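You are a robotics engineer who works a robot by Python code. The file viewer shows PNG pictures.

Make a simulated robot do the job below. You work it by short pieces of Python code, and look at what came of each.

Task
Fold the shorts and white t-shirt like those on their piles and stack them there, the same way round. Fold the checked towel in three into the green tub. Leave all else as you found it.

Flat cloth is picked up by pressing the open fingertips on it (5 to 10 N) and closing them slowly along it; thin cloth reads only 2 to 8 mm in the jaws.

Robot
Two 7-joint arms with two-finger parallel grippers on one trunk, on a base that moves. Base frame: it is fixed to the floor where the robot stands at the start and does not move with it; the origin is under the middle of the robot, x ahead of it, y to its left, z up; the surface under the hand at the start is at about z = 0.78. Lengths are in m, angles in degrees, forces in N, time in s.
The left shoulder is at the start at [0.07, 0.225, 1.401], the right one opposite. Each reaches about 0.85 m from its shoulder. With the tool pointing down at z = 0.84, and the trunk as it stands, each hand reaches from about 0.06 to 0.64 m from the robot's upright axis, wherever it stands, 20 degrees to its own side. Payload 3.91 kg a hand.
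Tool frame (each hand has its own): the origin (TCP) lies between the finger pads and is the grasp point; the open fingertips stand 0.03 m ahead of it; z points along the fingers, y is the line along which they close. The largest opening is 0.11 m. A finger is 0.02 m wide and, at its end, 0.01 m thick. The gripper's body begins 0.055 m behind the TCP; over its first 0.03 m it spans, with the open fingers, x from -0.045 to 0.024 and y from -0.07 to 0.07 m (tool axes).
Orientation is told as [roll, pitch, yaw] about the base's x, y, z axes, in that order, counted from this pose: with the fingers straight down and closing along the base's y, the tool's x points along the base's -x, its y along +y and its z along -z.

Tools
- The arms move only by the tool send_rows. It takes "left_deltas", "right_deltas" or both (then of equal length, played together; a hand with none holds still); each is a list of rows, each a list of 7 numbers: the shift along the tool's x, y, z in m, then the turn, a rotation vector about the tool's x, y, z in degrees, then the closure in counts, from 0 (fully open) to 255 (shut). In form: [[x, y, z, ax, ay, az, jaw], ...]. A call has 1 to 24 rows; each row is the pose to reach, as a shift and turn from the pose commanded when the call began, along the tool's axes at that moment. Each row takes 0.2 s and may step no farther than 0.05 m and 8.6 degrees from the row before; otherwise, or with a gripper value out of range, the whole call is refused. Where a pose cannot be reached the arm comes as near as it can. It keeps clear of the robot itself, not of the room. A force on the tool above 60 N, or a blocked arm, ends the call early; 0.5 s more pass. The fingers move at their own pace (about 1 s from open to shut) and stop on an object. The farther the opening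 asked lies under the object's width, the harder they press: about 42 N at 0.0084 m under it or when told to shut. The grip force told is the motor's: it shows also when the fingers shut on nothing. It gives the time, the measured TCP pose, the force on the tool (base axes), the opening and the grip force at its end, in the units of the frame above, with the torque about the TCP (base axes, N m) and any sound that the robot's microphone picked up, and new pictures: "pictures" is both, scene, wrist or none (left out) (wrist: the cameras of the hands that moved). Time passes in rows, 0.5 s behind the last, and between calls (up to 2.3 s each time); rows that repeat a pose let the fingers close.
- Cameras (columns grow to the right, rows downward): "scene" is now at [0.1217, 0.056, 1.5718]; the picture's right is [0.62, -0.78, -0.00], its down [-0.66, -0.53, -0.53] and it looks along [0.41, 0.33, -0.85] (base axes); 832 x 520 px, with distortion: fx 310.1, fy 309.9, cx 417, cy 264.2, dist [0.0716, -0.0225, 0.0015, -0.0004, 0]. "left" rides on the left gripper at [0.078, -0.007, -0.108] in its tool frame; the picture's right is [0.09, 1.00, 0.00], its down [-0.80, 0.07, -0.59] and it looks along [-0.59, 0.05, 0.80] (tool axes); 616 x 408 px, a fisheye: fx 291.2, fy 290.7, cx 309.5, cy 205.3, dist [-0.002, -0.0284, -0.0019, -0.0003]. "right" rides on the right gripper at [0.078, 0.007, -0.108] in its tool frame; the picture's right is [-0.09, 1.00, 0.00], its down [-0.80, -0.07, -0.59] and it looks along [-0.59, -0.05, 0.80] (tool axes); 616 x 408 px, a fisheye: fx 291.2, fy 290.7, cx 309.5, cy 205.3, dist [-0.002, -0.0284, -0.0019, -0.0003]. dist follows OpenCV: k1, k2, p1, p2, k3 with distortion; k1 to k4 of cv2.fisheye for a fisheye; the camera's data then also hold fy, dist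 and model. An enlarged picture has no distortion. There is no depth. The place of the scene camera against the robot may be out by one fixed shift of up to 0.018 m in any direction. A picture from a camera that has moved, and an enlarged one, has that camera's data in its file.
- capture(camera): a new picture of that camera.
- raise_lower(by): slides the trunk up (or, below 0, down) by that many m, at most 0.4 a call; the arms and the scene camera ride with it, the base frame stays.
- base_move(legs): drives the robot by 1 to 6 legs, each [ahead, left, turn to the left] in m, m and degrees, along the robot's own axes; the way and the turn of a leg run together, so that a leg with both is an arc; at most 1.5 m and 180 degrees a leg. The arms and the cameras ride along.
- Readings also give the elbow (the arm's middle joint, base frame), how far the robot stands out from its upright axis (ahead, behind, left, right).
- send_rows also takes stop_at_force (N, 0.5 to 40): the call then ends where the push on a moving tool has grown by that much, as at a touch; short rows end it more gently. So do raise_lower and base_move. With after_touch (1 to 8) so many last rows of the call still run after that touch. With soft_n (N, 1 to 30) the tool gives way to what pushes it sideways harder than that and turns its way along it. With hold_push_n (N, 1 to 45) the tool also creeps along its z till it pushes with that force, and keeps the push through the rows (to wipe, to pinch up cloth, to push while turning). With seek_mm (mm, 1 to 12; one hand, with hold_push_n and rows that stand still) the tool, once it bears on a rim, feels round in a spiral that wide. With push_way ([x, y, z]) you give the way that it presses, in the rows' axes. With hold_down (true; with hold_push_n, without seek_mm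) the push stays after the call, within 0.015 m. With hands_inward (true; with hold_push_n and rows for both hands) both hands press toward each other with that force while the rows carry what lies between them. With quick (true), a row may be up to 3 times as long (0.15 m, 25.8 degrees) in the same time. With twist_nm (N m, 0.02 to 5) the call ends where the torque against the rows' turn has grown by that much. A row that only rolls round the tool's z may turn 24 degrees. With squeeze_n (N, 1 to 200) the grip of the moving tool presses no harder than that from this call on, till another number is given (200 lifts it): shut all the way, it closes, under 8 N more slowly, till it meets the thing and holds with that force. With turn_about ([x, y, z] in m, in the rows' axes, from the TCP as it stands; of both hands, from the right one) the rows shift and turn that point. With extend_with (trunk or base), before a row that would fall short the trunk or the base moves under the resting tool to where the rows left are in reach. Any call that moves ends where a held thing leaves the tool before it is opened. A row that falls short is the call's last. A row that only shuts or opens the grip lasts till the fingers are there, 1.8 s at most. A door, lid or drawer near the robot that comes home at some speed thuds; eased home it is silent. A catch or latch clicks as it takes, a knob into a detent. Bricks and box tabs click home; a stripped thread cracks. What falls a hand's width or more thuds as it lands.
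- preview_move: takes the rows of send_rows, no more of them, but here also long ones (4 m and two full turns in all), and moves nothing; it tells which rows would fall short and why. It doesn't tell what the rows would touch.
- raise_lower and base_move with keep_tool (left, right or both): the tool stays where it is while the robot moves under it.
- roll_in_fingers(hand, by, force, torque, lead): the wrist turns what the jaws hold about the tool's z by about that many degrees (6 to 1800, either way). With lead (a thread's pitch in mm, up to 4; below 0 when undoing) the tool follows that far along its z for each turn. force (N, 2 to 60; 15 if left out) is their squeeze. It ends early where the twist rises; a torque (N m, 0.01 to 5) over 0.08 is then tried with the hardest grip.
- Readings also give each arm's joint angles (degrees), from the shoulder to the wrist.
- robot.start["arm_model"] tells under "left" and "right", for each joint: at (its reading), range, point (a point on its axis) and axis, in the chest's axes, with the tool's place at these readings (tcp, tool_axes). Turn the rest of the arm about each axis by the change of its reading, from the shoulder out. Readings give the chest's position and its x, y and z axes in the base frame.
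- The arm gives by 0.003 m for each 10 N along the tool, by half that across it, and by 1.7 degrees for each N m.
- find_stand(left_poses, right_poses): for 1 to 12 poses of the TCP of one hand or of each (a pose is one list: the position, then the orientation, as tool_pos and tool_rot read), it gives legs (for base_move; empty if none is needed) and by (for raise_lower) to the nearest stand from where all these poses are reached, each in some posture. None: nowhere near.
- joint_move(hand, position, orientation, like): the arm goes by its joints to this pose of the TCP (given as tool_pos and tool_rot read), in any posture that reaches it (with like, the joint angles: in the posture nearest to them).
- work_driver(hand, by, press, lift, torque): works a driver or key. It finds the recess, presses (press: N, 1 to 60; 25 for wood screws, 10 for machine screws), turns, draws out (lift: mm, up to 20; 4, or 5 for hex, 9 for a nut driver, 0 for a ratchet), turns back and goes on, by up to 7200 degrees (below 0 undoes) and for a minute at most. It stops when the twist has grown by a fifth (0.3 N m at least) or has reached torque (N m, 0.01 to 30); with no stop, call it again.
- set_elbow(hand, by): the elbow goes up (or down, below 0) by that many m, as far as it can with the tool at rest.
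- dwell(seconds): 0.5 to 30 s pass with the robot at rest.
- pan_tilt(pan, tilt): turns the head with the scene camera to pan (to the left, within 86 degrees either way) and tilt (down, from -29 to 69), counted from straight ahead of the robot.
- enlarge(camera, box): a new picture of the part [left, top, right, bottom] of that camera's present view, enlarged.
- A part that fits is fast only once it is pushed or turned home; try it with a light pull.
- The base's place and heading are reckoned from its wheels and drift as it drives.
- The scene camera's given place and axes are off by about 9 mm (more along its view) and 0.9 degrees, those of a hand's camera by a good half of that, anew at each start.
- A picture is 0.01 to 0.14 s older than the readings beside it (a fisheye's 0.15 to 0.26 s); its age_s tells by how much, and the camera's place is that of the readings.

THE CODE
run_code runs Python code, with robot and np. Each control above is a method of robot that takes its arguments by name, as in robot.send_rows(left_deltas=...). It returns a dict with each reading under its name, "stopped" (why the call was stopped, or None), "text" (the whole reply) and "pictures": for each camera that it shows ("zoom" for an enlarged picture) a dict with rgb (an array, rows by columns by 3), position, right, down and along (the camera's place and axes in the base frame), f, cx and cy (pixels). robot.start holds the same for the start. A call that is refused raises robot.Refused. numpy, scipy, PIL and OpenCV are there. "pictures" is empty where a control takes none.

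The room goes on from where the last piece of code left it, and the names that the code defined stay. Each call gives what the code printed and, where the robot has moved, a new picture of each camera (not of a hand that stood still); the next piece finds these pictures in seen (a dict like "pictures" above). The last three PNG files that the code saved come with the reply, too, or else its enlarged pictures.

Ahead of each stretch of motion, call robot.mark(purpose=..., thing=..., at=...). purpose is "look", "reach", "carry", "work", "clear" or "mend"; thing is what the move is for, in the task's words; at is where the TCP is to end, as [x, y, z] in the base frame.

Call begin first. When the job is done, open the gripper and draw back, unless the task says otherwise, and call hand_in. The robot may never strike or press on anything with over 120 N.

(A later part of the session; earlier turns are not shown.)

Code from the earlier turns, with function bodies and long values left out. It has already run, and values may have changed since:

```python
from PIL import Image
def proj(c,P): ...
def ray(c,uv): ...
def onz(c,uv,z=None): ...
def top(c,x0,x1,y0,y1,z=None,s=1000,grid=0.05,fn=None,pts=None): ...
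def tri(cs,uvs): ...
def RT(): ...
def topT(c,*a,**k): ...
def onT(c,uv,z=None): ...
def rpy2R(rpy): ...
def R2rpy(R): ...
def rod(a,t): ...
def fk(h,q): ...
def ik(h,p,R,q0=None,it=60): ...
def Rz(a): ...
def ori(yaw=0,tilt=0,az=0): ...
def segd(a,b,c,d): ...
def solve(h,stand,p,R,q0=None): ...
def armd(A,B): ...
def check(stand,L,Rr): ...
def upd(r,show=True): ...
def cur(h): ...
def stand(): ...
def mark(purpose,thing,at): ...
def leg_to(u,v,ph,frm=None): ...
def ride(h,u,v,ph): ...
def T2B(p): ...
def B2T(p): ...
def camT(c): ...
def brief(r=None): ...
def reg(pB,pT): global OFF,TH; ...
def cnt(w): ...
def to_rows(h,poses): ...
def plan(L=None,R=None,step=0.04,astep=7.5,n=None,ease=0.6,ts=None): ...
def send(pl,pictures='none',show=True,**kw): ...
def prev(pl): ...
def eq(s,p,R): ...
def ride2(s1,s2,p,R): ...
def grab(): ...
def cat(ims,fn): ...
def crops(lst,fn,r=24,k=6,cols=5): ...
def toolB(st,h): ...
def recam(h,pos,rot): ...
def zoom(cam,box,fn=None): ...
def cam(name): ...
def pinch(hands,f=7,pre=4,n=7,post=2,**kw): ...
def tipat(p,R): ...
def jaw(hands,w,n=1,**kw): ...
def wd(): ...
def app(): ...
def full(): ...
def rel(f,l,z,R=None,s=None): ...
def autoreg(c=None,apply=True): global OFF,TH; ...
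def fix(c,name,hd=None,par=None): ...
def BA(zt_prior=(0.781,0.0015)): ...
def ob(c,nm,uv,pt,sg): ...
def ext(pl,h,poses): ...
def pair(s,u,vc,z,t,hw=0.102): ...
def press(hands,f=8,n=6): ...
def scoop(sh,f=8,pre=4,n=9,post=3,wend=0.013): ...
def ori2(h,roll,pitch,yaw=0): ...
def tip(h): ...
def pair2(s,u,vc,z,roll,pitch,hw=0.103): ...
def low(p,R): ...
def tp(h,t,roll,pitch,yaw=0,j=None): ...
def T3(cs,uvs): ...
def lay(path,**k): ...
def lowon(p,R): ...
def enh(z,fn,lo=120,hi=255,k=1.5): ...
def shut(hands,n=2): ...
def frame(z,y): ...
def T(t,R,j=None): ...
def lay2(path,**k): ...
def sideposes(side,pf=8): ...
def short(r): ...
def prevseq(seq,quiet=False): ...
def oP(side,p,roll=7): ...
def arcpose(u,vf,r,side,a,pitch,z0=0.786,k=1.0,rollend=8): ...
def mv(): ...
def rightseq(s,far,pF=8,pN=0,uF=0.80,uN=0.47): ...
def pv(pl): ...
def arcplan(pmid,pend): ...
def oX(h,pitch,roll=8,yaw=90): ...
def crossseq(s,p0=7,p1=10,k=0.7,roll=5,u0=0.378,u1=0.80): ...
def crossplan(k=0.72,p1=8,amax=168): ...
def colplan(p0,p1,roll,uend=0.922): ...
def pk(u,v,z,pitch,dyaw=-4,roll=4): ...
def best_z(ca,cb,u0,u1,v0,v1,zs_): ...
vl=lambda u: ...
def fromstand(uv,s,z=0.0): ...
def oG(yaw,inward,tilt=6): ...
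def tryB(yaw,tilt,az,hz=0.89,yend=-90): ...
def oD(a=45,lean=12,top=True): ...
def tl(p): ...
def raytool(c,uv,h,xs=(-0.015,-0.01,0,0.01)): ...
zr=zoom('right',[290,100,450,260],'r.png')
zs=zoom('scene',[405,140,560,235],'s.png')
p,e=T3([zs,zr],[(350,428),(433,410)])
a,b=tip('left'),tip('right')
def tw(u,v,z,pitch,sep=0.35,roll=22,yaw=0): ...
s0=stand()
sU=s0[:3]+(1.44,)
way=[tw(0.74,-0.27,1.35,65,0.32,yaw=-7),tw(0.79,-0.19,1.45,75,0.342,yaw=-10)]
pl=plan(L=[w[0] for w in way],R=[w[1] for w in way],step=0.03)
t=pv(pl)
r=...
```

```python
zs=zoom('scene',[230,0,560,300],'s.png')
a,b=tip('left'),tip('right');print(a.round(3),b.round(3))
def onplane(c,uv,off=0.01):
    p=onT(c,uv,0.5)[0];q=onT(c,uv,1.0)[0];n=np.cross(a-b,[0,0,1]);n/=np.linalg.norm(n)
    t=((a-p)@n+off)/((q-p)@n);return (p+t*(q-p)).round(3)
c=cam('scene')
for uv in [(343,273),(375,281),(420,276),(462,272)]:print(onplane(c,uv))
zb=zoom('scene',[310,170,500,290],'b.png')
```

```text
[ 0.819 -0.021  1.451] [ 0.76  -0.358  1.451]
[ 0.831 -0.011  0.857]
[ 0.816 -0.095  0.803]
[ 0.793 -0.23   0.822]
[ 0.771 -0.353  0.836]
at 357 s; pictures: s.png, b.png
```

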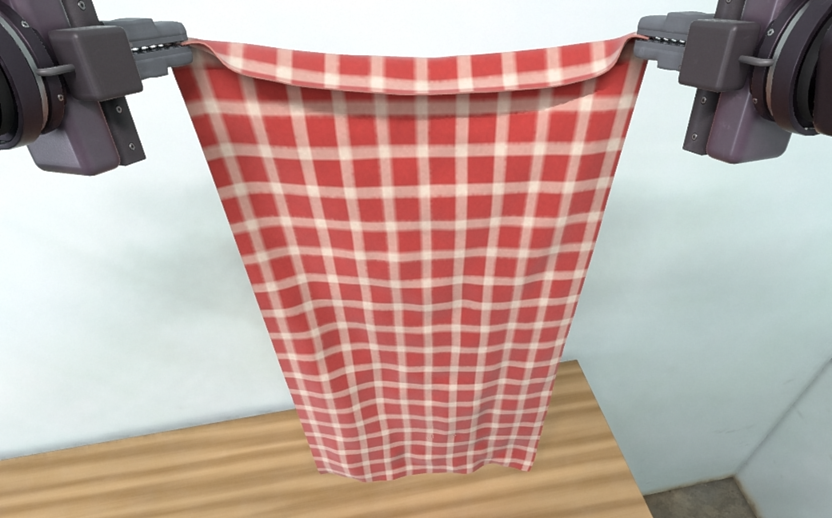

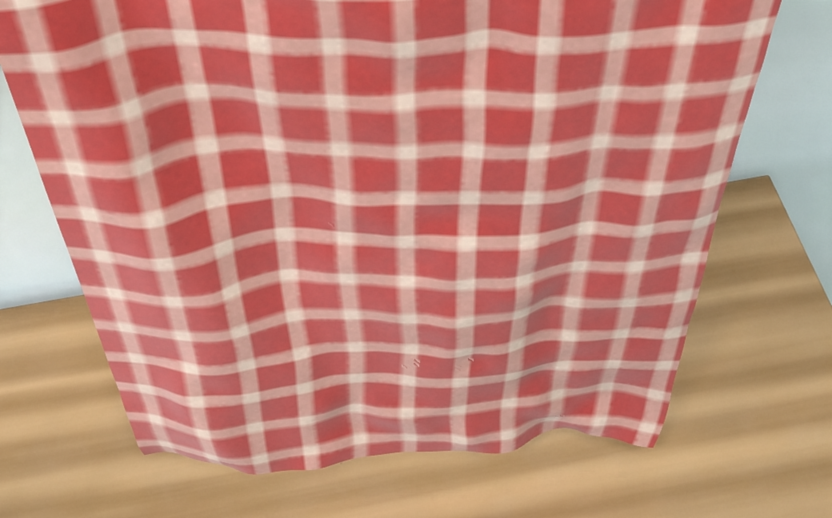

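```python
VC=0.58
for ua in (0.0,0.03,0.06):
    s=(ua,VC,0,1.44)
    seq=[(s,)+tw(ua+0.61,VC,1.45,75,0.345),(s,)+tw(0.85,VC,1.42,78,0.347)]+[(s,)+tw(0.85-0.58*f,VC,1.41-0.47*f,78-63*f,0.348) for f in np.linspace(0.1,1,10)]
    seq+=[(s,)+tw(0.36,VC,0.96,5,0.35),(s,)+tw(0.48,VC,0.93,-8,0.35),(s,)+tw(0.57,VC,0.84,-15,0.35),(s,)+tw(0.59,VC,0.795,-15,0.35)]
    print(ua,prevseq(seq,True)['text'][:530])
```

```text
0.0 left hand would fall short: row 15, 16 (row 15: joint 3 at its end (1 is at the shoulder); short by 0.026 m and 1.0 degrees; the last pose is in reach with the trunk moved by -0.25 m; with extend_with the robot looks for a place from which the rows are in reach)
right hand would fall short: row 15, 16 (row 15: joint 3 at its end (1 is at the shoulder); short by 0.024 m and 1.0 degrees; the last pose is in reach with the trunk moved by -0.25 m; with extend_with the robot looks for a place from which the rows are in reach)
0.03 left hand would fall short: row 15, 16 (row 15: joint 3 at its end (1 is at the shoulder); short by 0.005 m and 0.0 degrees; the last pose is in reach with the trunk moved by -0.2 m; with extend_with the robot looks for a place from which the rows are in reach)
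right hand would fall short: row 15, 16 (row 15: joint 3 at its end (1 is at the shoulder); short by 0.003 m and 0.0 degrees; the last pose is in reach with the trunk moved by -0.2 m; with extend_with the robot looks for a place from which the rows are in reach)
0.06 left hand would fall short: row 16 (row 16: joint 3 at its end (1 is at the shoulder); short by 0.027 m and 0.0 degrees; the last pose is in reach with the trunk moved by -0.15 m; with extend_with the robot looks for a place from which the rows are in reach)
right hand would fall short: row 16 (row 16: joint 3 at its end (1 is at the shoulder); short by 0.025 m and 0.0 degrees; the last pose is in reach with the trunk moved by -0.15 m; with extend_with the robot looks for a place from which the rows are in reach)
at 357 s; pictures: scene
```

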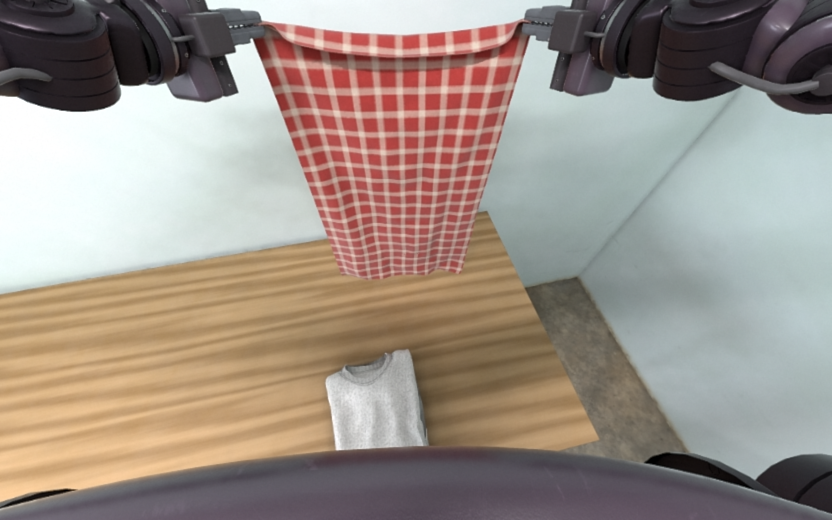

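```python
mark('carry','checked towel',tw(0.85,VC,1.42,78,0.347)[1][0])
upd(robot.base_move(legs=[leg_to(0.03,VC,0)]))
autoreg()
print(tip('left').round(3),tip('right').round(3))
```

```text
>> stops so far: 1
  L [0.603 0.758 1.459] dir [ 0.9  -0.36 -0.24] y [0.25 0.   0.97] F [ 3.1  0.3 -2.7] w 0.0017 gf 42.5 q [111, 72, -94, 124, -31, -22, 28]
  R [0.609 0.394 1.459] dir [ 0.89  0.38 -0.24] y [-0.26 -0.   -0.97] F [ 1.2 -0.  -1.6] w 0.0017 gf 41.9 q [114, 76, -97, 124, -31, -20, 26]
  stand [0.024 0.577 0.95  1.44 ] t 361.2
edge pts 101 v range -0.32 0.28 angle 0.88 u at robot 1.017
stand [0.039 0.577 0.071 1.44 ]
[0.648 0.738 1.452] [0.648 0.396 1.452]
at 361 s; pictures: scene, right, left
```

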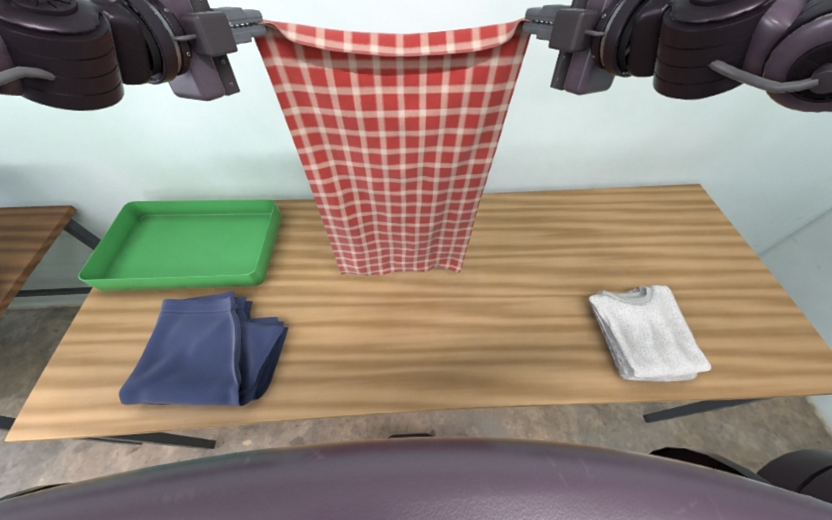

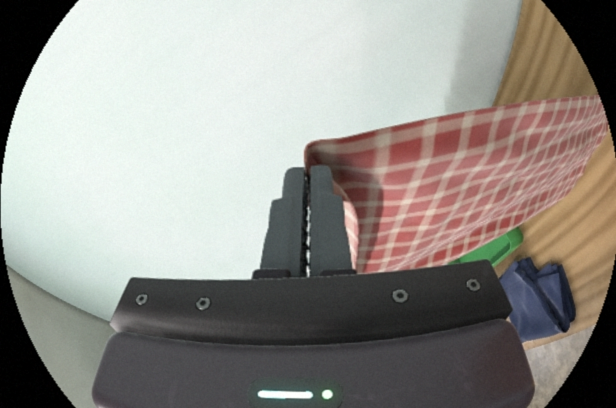

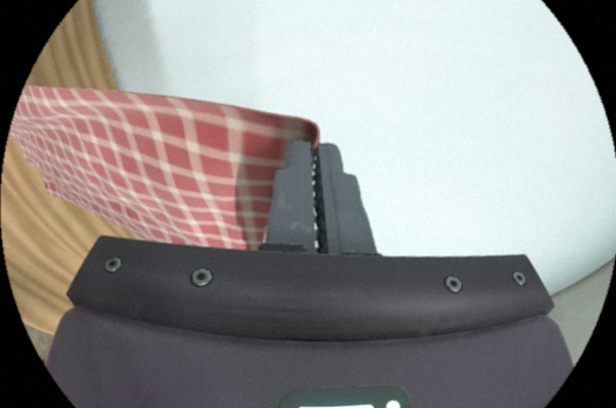

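```python
VC=0.57
way=[tw(0.875,VC,1.44,78,0.346)]
plA=plan(L=[w[0] for w in way],R=[w[1] for w in way],n=11,ease=1.0)
line=lambda f:tw(0.875-0.605*f,VC,1.44-0.50*f,78-60*f,0.346+0.003*f)
fs=np.linspace(0,0.70,17)[1:];fs=np.r_[0.012,fs]
rowsB={'left':[line(f)[0]+(255,) for f in fs],'right':[line(f)[1]+(255,) for f in fs]}
t=pv({h:plA[h]+rowsB[h] for h in plA});print(t)
if t.startswith('every'):
    r=send(plA,show=False)
    if not r['stopped']:
        mark('work','checked towel',line(1)[1][0])
        r=send(rowsB)
        c=cam('scene');topT(c,0.28,0.98,0.3,0.85,z=0.783,s=1200,fn='t.png')
```

```text
every row is in reach
  >> left joints allow a turn about the tool's z of: [190.0, -150.0]
  >> right joints allow a turn about the tool's z of: [150.0, -190.0]
  >> stops so far: 1
  L [0.435 0.756 1.111] dir [ 0.55 -0.38 -0.75] y [0.81 0.   0.59] F [ 3.2  0.3 -2.4] w 0.0017 gf 41.7 q [78, 82, -114, 136, -17, -27, 18]
  R [0.435 0.384 1.112] dir [ 0.54  0.38 -0.75] y [-0.81 -0.   -0.59] F [ 1.4 -1.1  0. ] w 0.0017 gf 42.3 q [79, 86, -114, 136, -18, -25, 16]
  stand [0.039 0.577 0.071 1.44 ] t 370.1
at 370 s; pictures: scene, right, left, t.png
```

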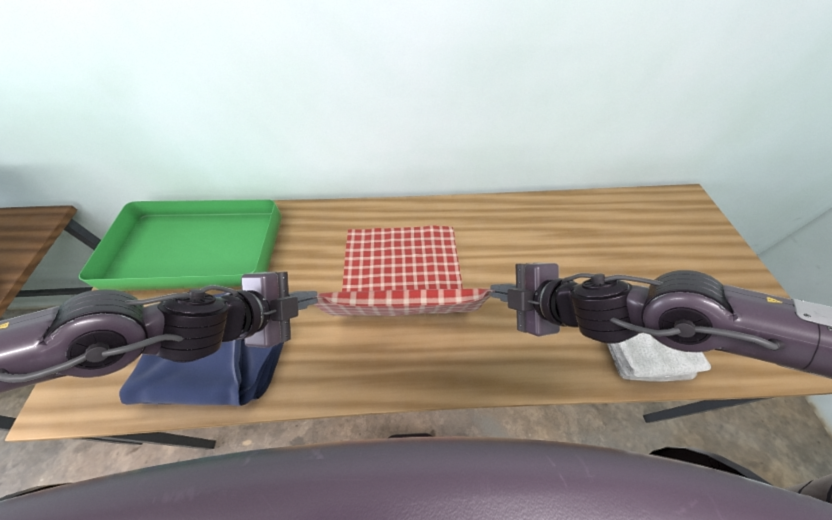

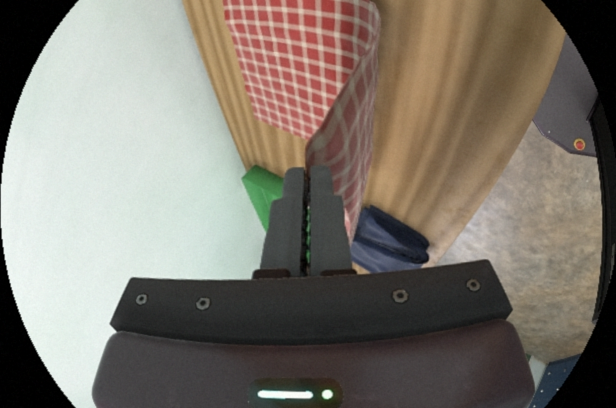

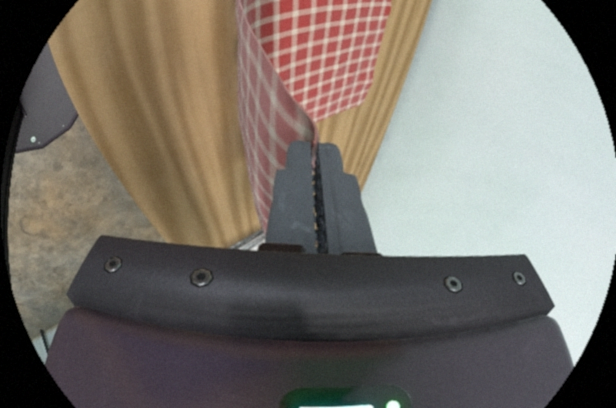

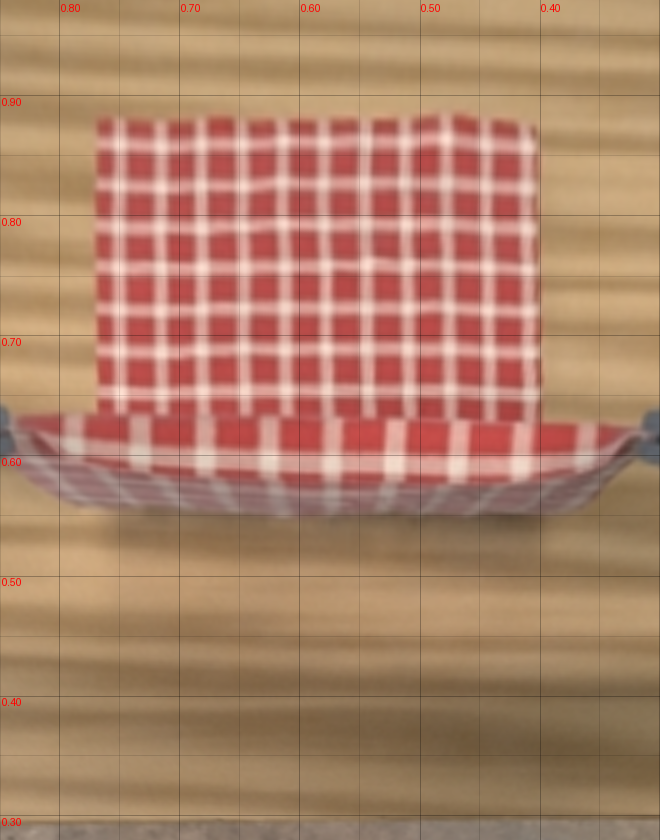

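```python
s=stand()[:3]+(1.31,);VC=0.578
for ue,pe in [(0.21,5),(0.21,-10),(0.20,-20),(0.23,0)]:
    seq=[(s,)+tw(0.4515,0.57,0.96,36,0.348)]+[(s,)+tw(0.4515+(ue-0.4515)*f,VC,0.96-0.09*f,36+(pe-36)*f,0.349) for f in np.linspace(0.2,1,5)]
    seq+=[(s,)+tw(0.25,VC,0.93,pe,0.349),(s,)+tw(0.30,VC,0.955,-5,0.349)]
    s2=(0.2,0.577,0,1.31)
    seq+=[(s2,)+tw(0.54,VC,0.90,-15,0.349),(s2,)+tw(0.59,VC,0.80,-25,0.349),(s2,)+tw(0.63,VC,0.79,-25,0.349)]
    print(ue,pe,prevseq(seq,True)['text'][:530])
```

```text
0.21 5 left hand would fall short: row 7, 8 (row 7: joint 4, 5 at its end (1 is at the shoulder); short by 0.037 m and 0.0 degrees; another posture of the arm reaches the last pose; with extend_with the robot looks for a place from which the rows are in reach)
right hand would fall short: row 7, 8 (row 7: joint 4, 5 at its end (1 is at the shoulder); short by 0.037 m and 0.0 degrees; another posture of the arm reaches the last pose; with extend_with the robot looks for a place from which the rows are in reach)
0.21 -10 every row is in reach
0.2 -20 every row is in reach
0.23 0 left hand would fall short: row 7 (row 7: joint 4, 5 at its end (1 is at the shoulder); short by 0.01 m and 0.0 degrees; another posture of the arm reaches the last pose; with extend_with the robot looks for a place from which the rows are in reach)
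right hand would fall short: row 7 (row 7: joint 4, 5 at its end (1 is at the shoulder); short by 0.011 m and 0.0 degrees; another posture of the arm reaches the last pose; with extend_with the robot looks for a place from which the rows are in reach)
at 371 s; pictures: scene
```

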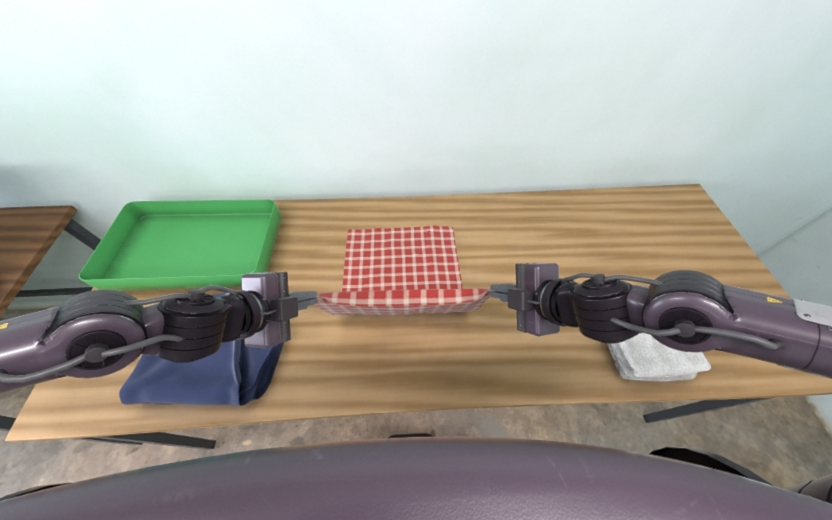

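```python
way=[tw(0.36,0.574,1.07,22,0.349)]
pl=plan(L=[w[0] for w in way],R=[w[1] for w in way],step=0.03)
t=pv(pl);print(t)
if t.startswith('every'):
    mark('work','checked towel',tw(0.21,VC,0.87,-10,0.35)[1][0])
    r=send(pl,show=False)
    if not r['stopped']: r=upd(robot.raise_lower(by=-0.13),False)
    way=[tw(0.28,VC,0.895,3,0.35),tw(0.21,VC,0.87,-12,0.35)]
    pl=plan(L=[w[0] for w in way],R=[w[1] for w in way],step=0.025)
    t=pv(pl);print(t)
    if t.startswith('every') and not r['stopped']: r=send(pl)
    c=cam('scene');topT(c,0.25,0.95,0.3,0.85,z=0.783,s=1200,fn='t.png')
```

```text
every row is in reach
every row is in reach
  >> left joints allow a turn about the tool's z of: [220.0, -120.0]
  >> right joints allow a turn about the tool's z of: [120.0, -220.0]
  >> stops so far: 1
  L [0.217 0.765 0.896] dir [-0.19 -0.37 -0.91] y [ 0.98  0.   -0.21] F [ 1.3 -0.6 -0.3] w 0.0017 gf 42.1 q [68, 79, -116, 136, -47, -12, 45]
  R [0.217 0.392 0.896] dir [-0.19  0.38 -0.91] y [-0.98  0.01  0.21] F [ 0.9 -0.   1. ] w 0.0017 gf 42.0 q [66, 80, -115, 136, -46, -12, 45]
  stand [0.039 0.577 0.071 1.31 ] t 376.7
at 377 s; pictures: scene, right, left, t.png
```

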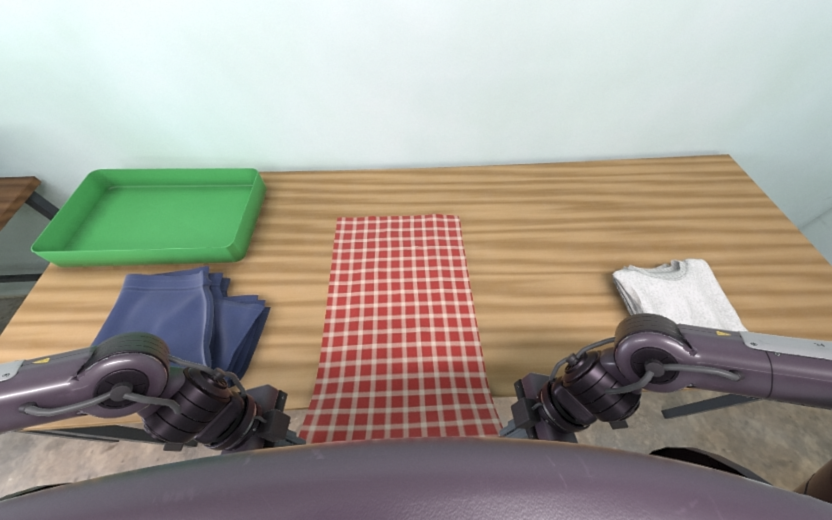

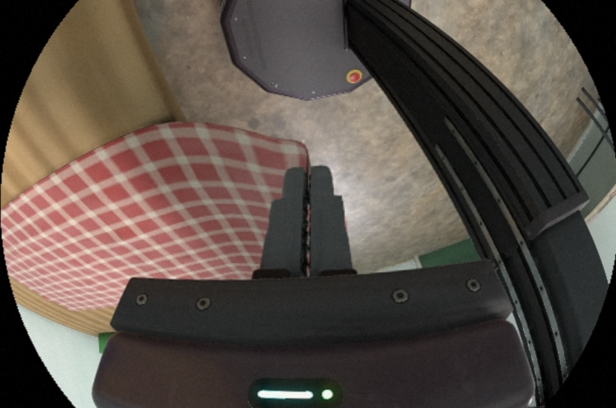

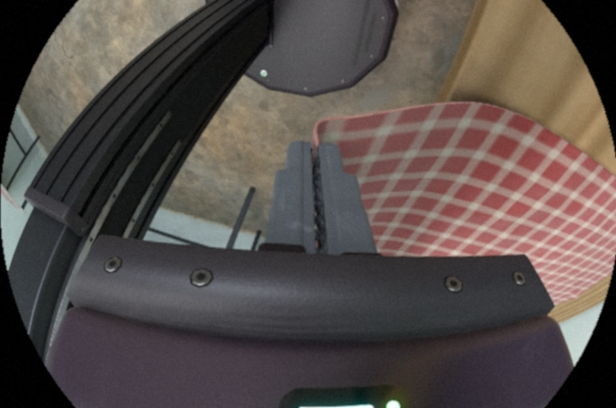

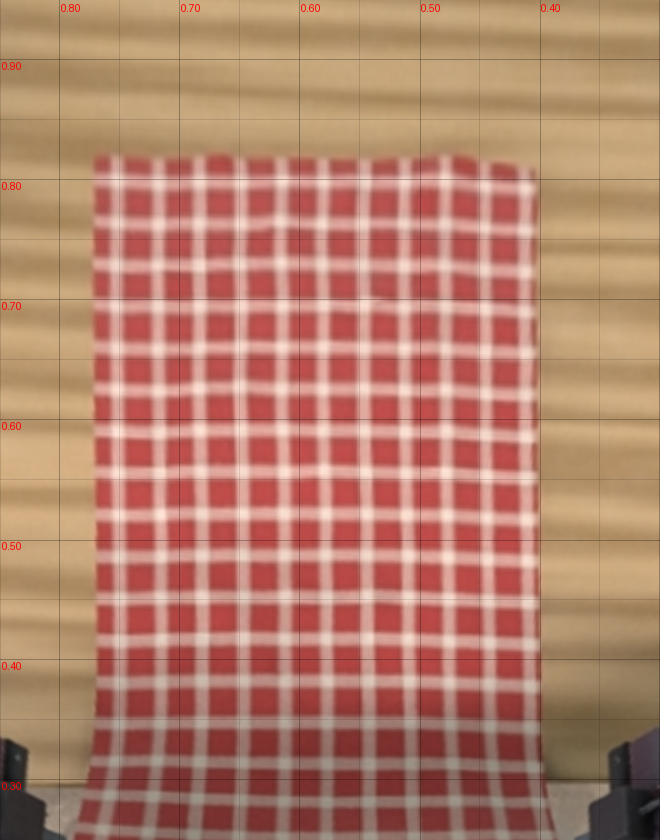

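```python
VC=0.584
way=[tw(0.245,0.58,0.92,-14,0.35),tw(0.30,VC,0.952,-18,0.35)]
pl=plan(L=[w[0] for w in way],R=[w[1] for w in way],step=0.03)
t=pv(pl);print(t)
if t.startswith('every'):
    mark('work','checked towel',tw(0.577,VC,0.797,-30,0.35)[1][0])
    r=send(pl,show=False)
    if not r['stopped']:
        r=upd(robot.base_move(legs=[leg_to(0.20,0.582,0)]));autoreg()
        way=[tw(0.525,VC,0.905,-26,0.35,yaw=-0.5),tw(0.562,VC,0.845,-32,0.35,yaw=-0.7),tw(0.574,VC,0.812,-34,0.35,yaw=-0.7)]
        pl=plan(L=[w[0] for w in way],R=[w[1] for w in way],step=0.025)
        fin=[tw(0.577,VC,0.797,-34,0.35),tw(0.615,VC,0.797,-30,0.35)]
        t=pv(ext(pl,0,{'left':[f[0] for f in fin],'right':[f[1] for f in fin]}));print(t)
        if t.startswith('every') and not r['stopped']: r=send(pl)
    c=cam('scene');cl,cr=cam('left'),cam('right')
    cat([topT(x,0.3,0.88,0.33,0.83,z=0.784,s=1200) for x in (c,cl,cr)],'t.png')
```

```text
every row is in reach
  >> stops so far: 1
  L [0.472 0.776 0.978] dir [-0.28 -0.38 -0.88] y [ 0.95 -0.   -0.31] F [-0.2 -1.8 -0.2] w 0.0017 gf 41.5 q [85, 73, -105, 130, -66, 13, 58]
  R [0.472 0.403 0.978] dir [-0.29  0.37 -0.88] y [-0.95 -0.    0.31] F [-0.9  1.2  1.3] w 0.0017 gf 41.9 q [85, 72, -106, 131, -65, 12, 61]
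  stand [0.199 0.579 0.271 1.31 ] t 380.3
edge pts 265 v range -0.32 1.0 angle 0.01 u at robot 1.0355
stand [0.196 0.579 0.261 1.31 ]
every row is in reach
  >> left joints allow a turn about the tool's z of: [230.0, -140.0]
  >> right joints allow a turn about the tool's z of: [140.0, -230.0]
  >> stops so far: 1
  L [0.591 0.769 0.836] dir [-0.52 -0.37 -0.77] y [ 0.83 -0.01 -0.56] F [ 0.8 -1.1 -1.2] w 0.0017 gf 42.0 q [73, 33, -114, 69, -67, 36, 39]
  R [0.586 0.398 0.836] dir [-0.51  0.38 -0.77] y [-0.83  0.01  0.56] F [-1.4 -1.   2.6] w 0.0017 gf 41.6 q [73, 36, -114, 72, -65, 35, 43]
  stand [0.196 0.578 0.261 1.31 ] t 382.6
at 383 s; pictures: scene, right, left, t.png
```

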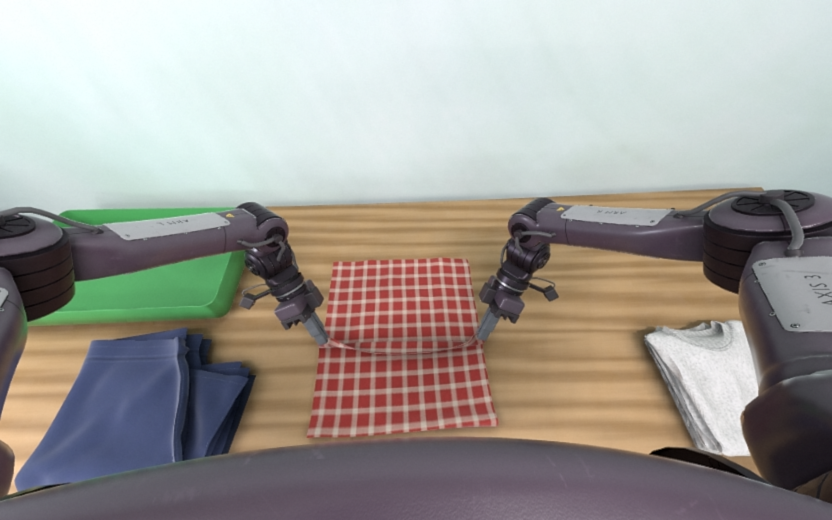

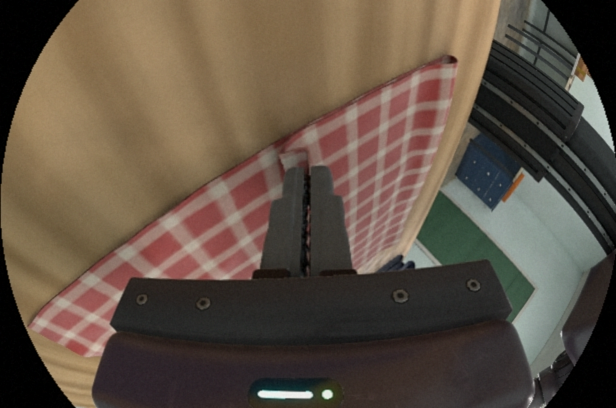

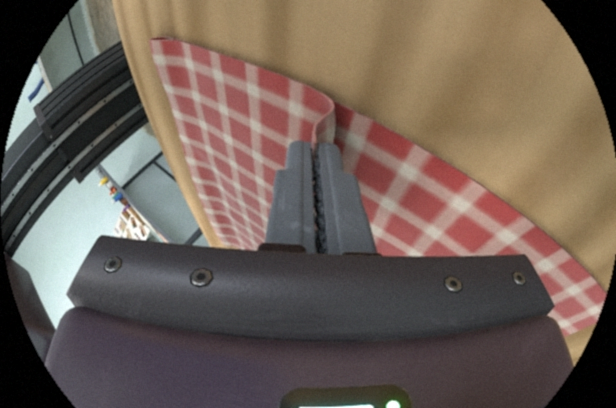

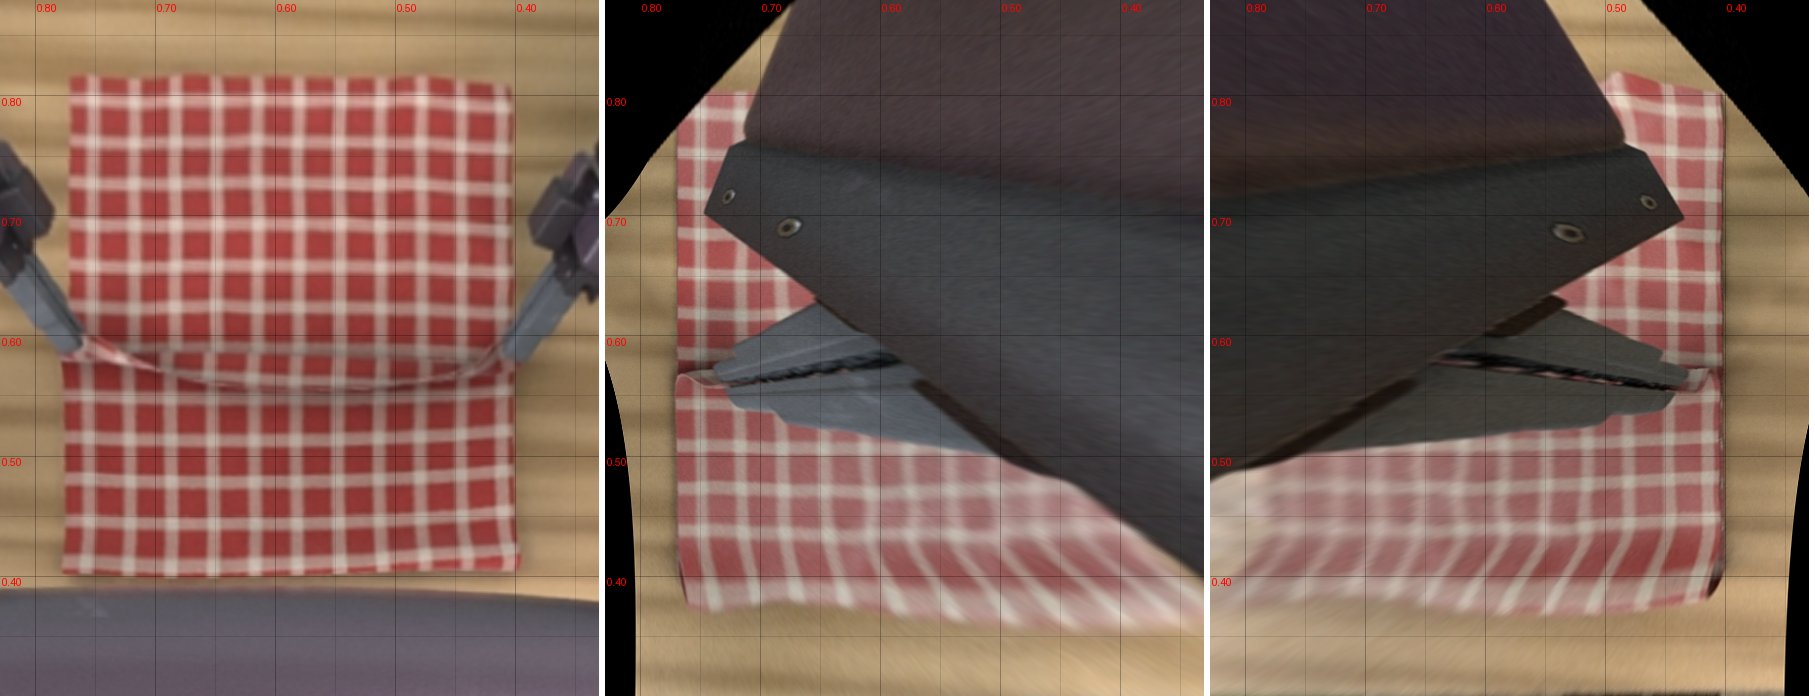

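```python
zs=zoom('scene',[295,300,510,445],'s.png');zl=zoom('left',[150,30,380,260],'l.png');zr=zoom('right',[240,40,470,270],'r.png')
```

```text
at 383 s; pictures: s.png, l.png, r.png
```

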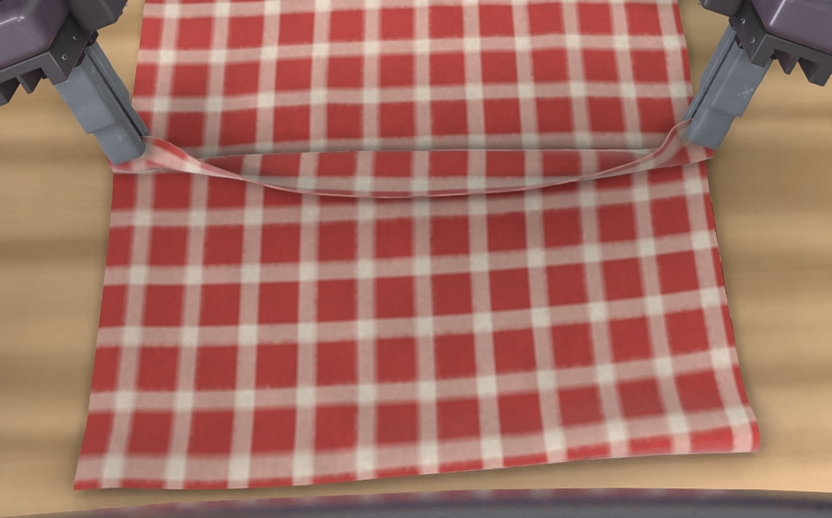

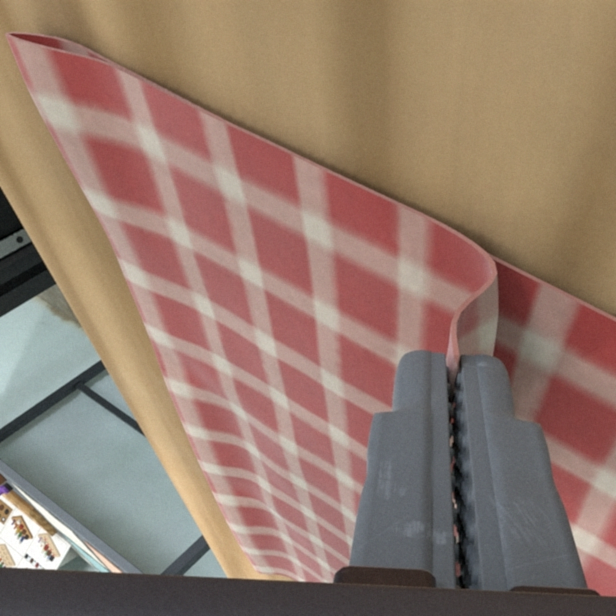

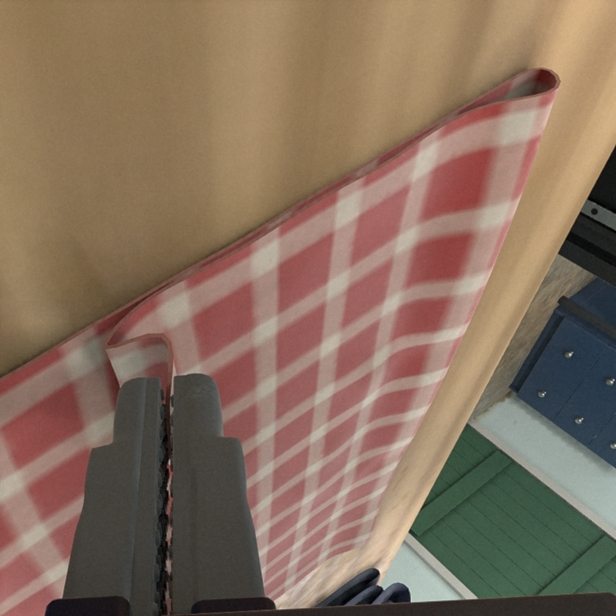

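```python
way=[tw(0.53,VC,0.85,-38,0.352,26,-0.7),tw(0.45,VC,0.925,-44,0.354,28,-0.5),tw(0.385,VC,0.982,-50,0.355,28,-0.3)]
pl=plan(L=[w[0] for w in way],R=[w[1] for w in way],step=0.03)
fin=[tw(0.50,VC,0.885,-45,0.355,28),tw(0.577,VC,0.80,-40,0.355,28),tw(0.615,VC,0.80,-36,0.355,28)]
t=pv(ext(pl,0,{'left':[f[0] for f in fin],'right':[f[1] for f in fin]}));print(t)
if t.startswith('every'):
    mark('mend','checked towel',tw(0.577,VC,0.80,-40,0.355,28)[1][0])
    r=send(pl)
    zl=zoom('left',[60,0,560,330]);zr=zoom('right',[60,0,560,330]);cat([Image.fromarray(zl['rgb']),Image.fromarray(zr['rgb'])],'w.png')
```

```text
every row is in reach
  >> left joints allow a turn about the tool's z of: [230.0, -110.0]
  >> right joints allow a turn about the tool's z of: [110.0, -230.0]
  >> stops so far: 1
  L [0.405 0.776 0.998] dir [-0.68 -0.47 -0.57] y [ 0.64 -0.   -0.77] F [ 1.4 -1.7  0. ] w 0.0017 gf 41.8 q [76, 69, -102, 120, -77, 38, 61]
  R [0.404 0.392 1.   ] dir [-0.67  0.47 -0.57] y [-0.64  0.    0.76] F [2.  0.9 2.1] w 0.0017 gf 42.3 q [78, 70, -105, 122, -75, 38, 62]
  stand [0.196 0.578 0.261 1.312] t 385.9
at 386 s; pictures: scene, right, left, w.png
```

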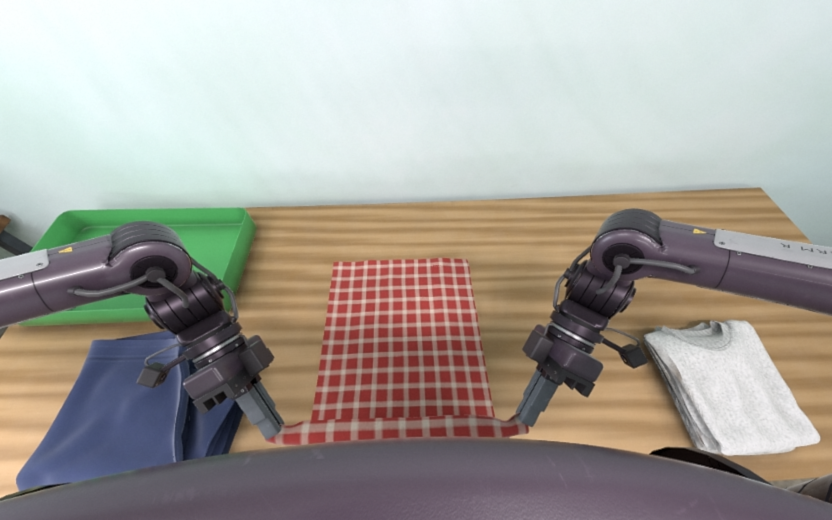

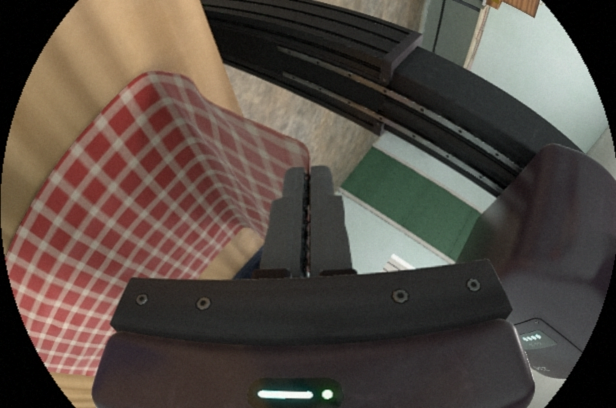

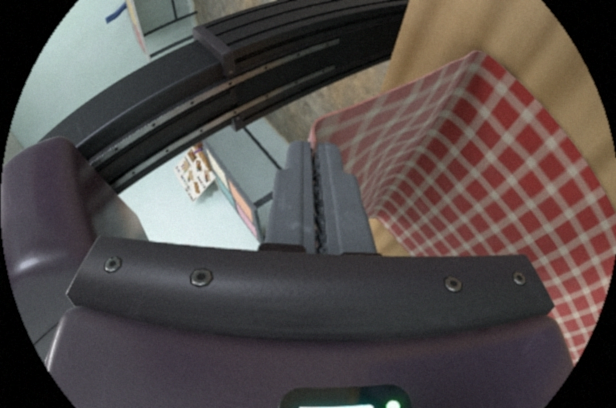

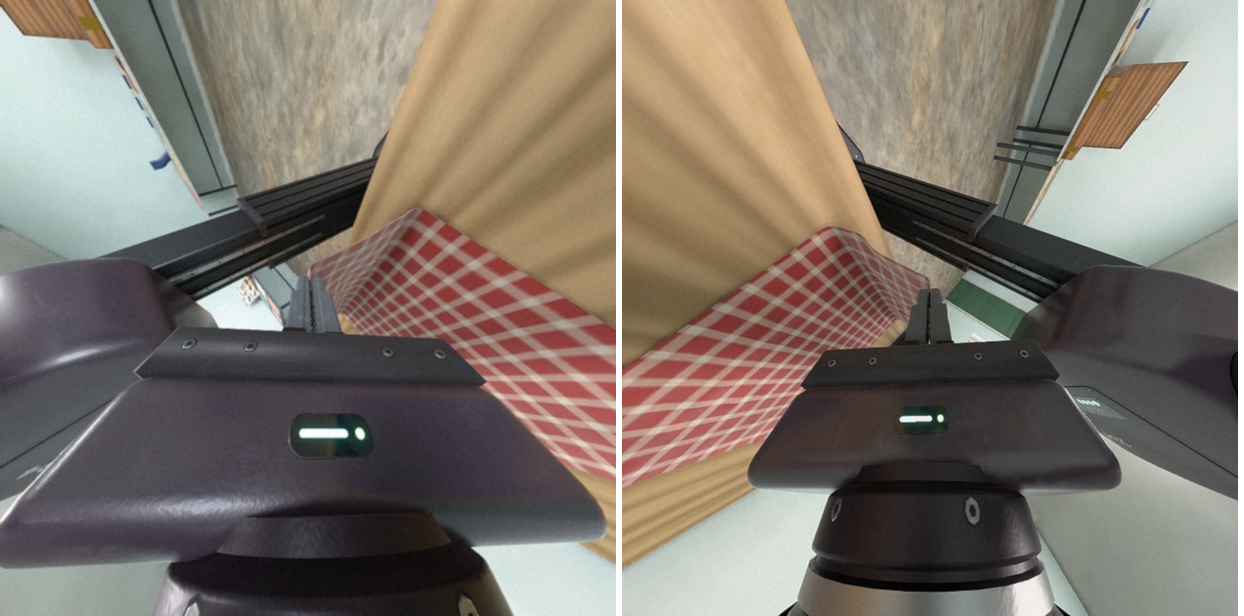

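```python
way=[tw(0.43,VC,0.947,-48,0.355,28,-0.4),tw(0.495,VC,0.885,-46,0.355,28,-0.6),tw(0.567,VC,0.815,-42,0.355,28,-0.7)]
pl=plan(L=[w[0] for w in way],R=[w[1] for w in way],step=0.024)
t=pv(pl);print(t)
if t.startswith('every'):
    r=send(pl)
    c=cam('scene');cl,cr=cam('left'),cam('right')
    cat([topT(x,0.3,0.88,0.33,0.83,z=0.787,s=1200) for x in (c,cl,cr)],'t.png');zs=zoom('scene',[295,300,510,445],'s.png')
```

```text
every row is in reach
  >> left joints allow a turn about the tool's z of: [230.0, -140.0]
  >> right joints allow a turn about the tool's z of: [140.0, -230.0]
  >> stops so far: 1
  L [0.588 0.775 0.834] dir [-0.6  -0.46 -0.65] y [ 0.74 -0.01 -0.67] F [ 0.7 -1.2  0.9] w 0.0017 gf 42.0 q [72, 28, -121, 58, -68, 52, 36]
  R [0.582 0.392 0.834] dir [-0.59  0.48 -0.65] y [-0.74  0.01  0.67] F [-0.1  0.6  3. ] w 0.0017 gf 41.9 q [71, 32, -117, 62, -68, 49, 38]
  stand [0.196 0.578 0.261 1.31 ] t 389.3
at 389 s; pictures: scene, right, left, t.png, s.png
```

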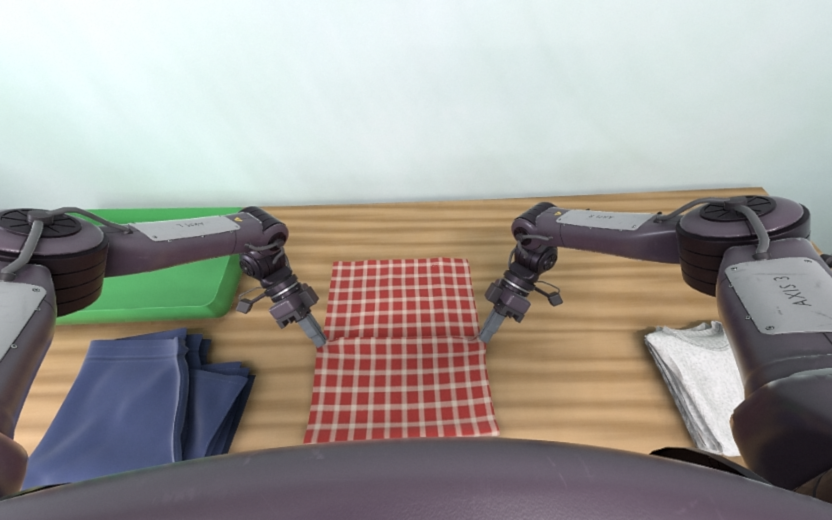

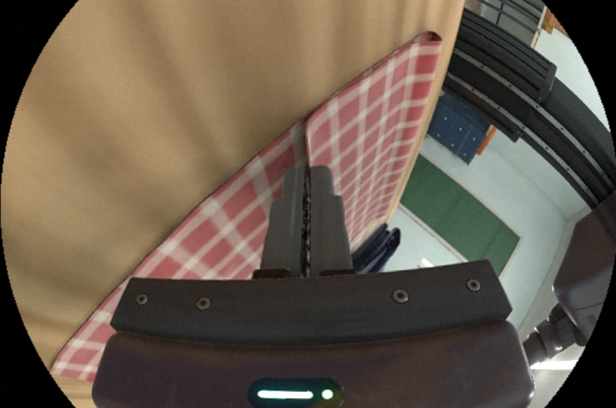

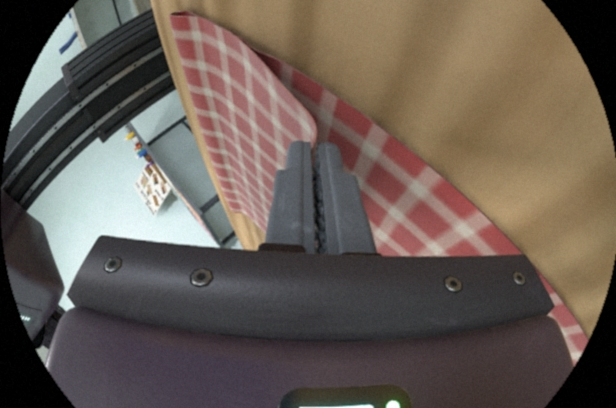

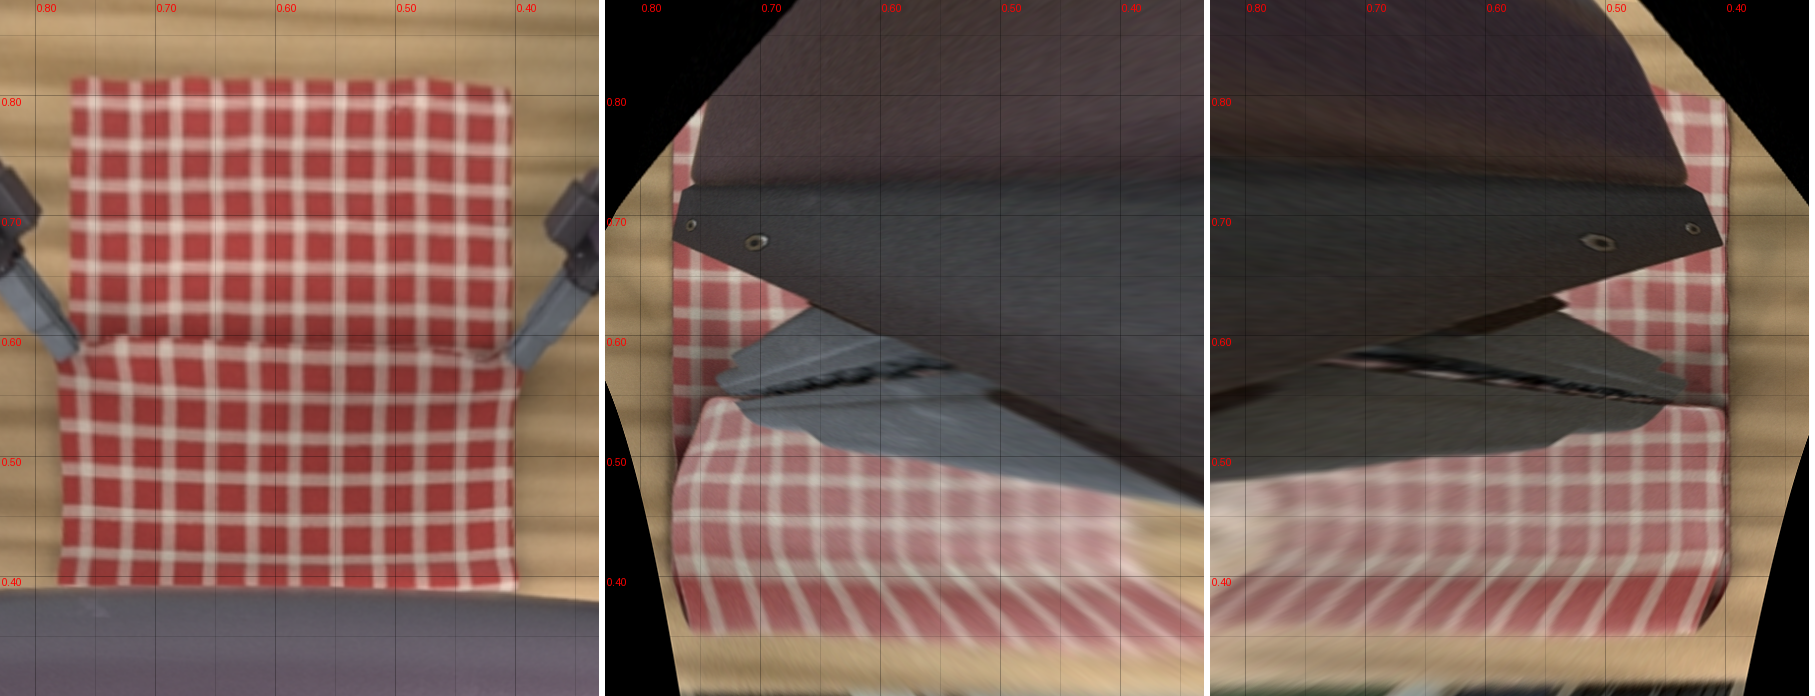

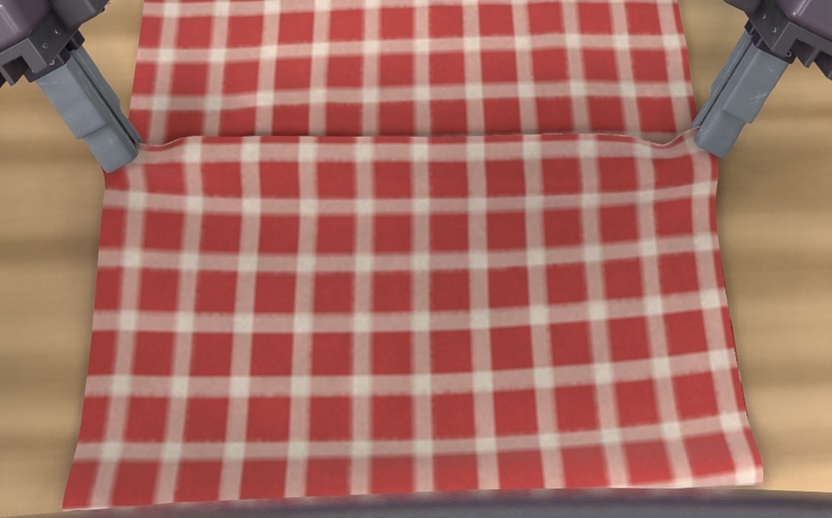

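```python
VS=0.582
w1=tw(0.577,VS,0.801,-41,0.351,28,-0.7)
pl1=plan(L=[w1[0]],R=[w1[1]],n=2)
j=cnt(0.018);j2=cnt(0.036)
rel_=[tw(0.595,VS,0.805,-40,0.358,28,-0.7),tw(0.625,VS,0.815,-34,0.375,25,-0.7),tw(0.72,0.586,0.86,-15,0.37,14),tw(0.80,0.586,0.845,-4,0.345,6,-1)]
js=[j,j,j2,j2]
def mk(): return plan(L=[w[0]+(jj,) for w,jj in zip(rel_,js)],R=[w[1]+(jj,) for w,jj in zip(rel_,js)],step=0.028)
pl2=mk();fin=tw(0.80,0.586,0.784,-4,0.343,4,-1)
t=pv(ext({h:pl1[h]+pl2[h] for h in pl1},0,{'left':[fin[0]],'right':[fin[1]]}));print(t)
if t.startswith('every'):
    r=send(pl1,show=False)
    mark('clear','checked towel',rel_[-1][1][0])
    jaw(['left','right'],0.018)
    r=send(mk())
    c=cam('scene');cl,cr=cam('left'),cam('right')
    cat([topT(x,0.3,0.88,0.33,0.83,z=0.784,s=1200) for x in (c,cl,cr)],'t.png');zs=zoom('scene',[295,240,510,445],'s.png')
```

```text
every row is in reach
  >> left joints allow a turn about the tool's z of: [230.0, -170.0]
  >> right joints allow a turn about the tool's z of: [160.0, -230.0]
  >> stops so far: 1
  L [0.806 0.761 0.874] dir [-0.07 -0.1  -0.99] y [ 1.   -0.02 -0.07] F [ 0.6  0.1 -0.8] w 0.0353 gf 0.1 q [83, 11, -124, 40, -60, 28, 36]
  R [0.799 0.41  0.874] dir [-0.07  0.11 -0.99] y [-1.    0.02  0.07] F [0.3 0.3 1.2] w 0.0357 gf 0.0 q [83, 14, -122, 45, -60, 25, 40]
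  stand [0.196 0.578 0.261 1.31 ] t 394.1
at 394 s; pictures: scene, right, left, t.png, s.png
```

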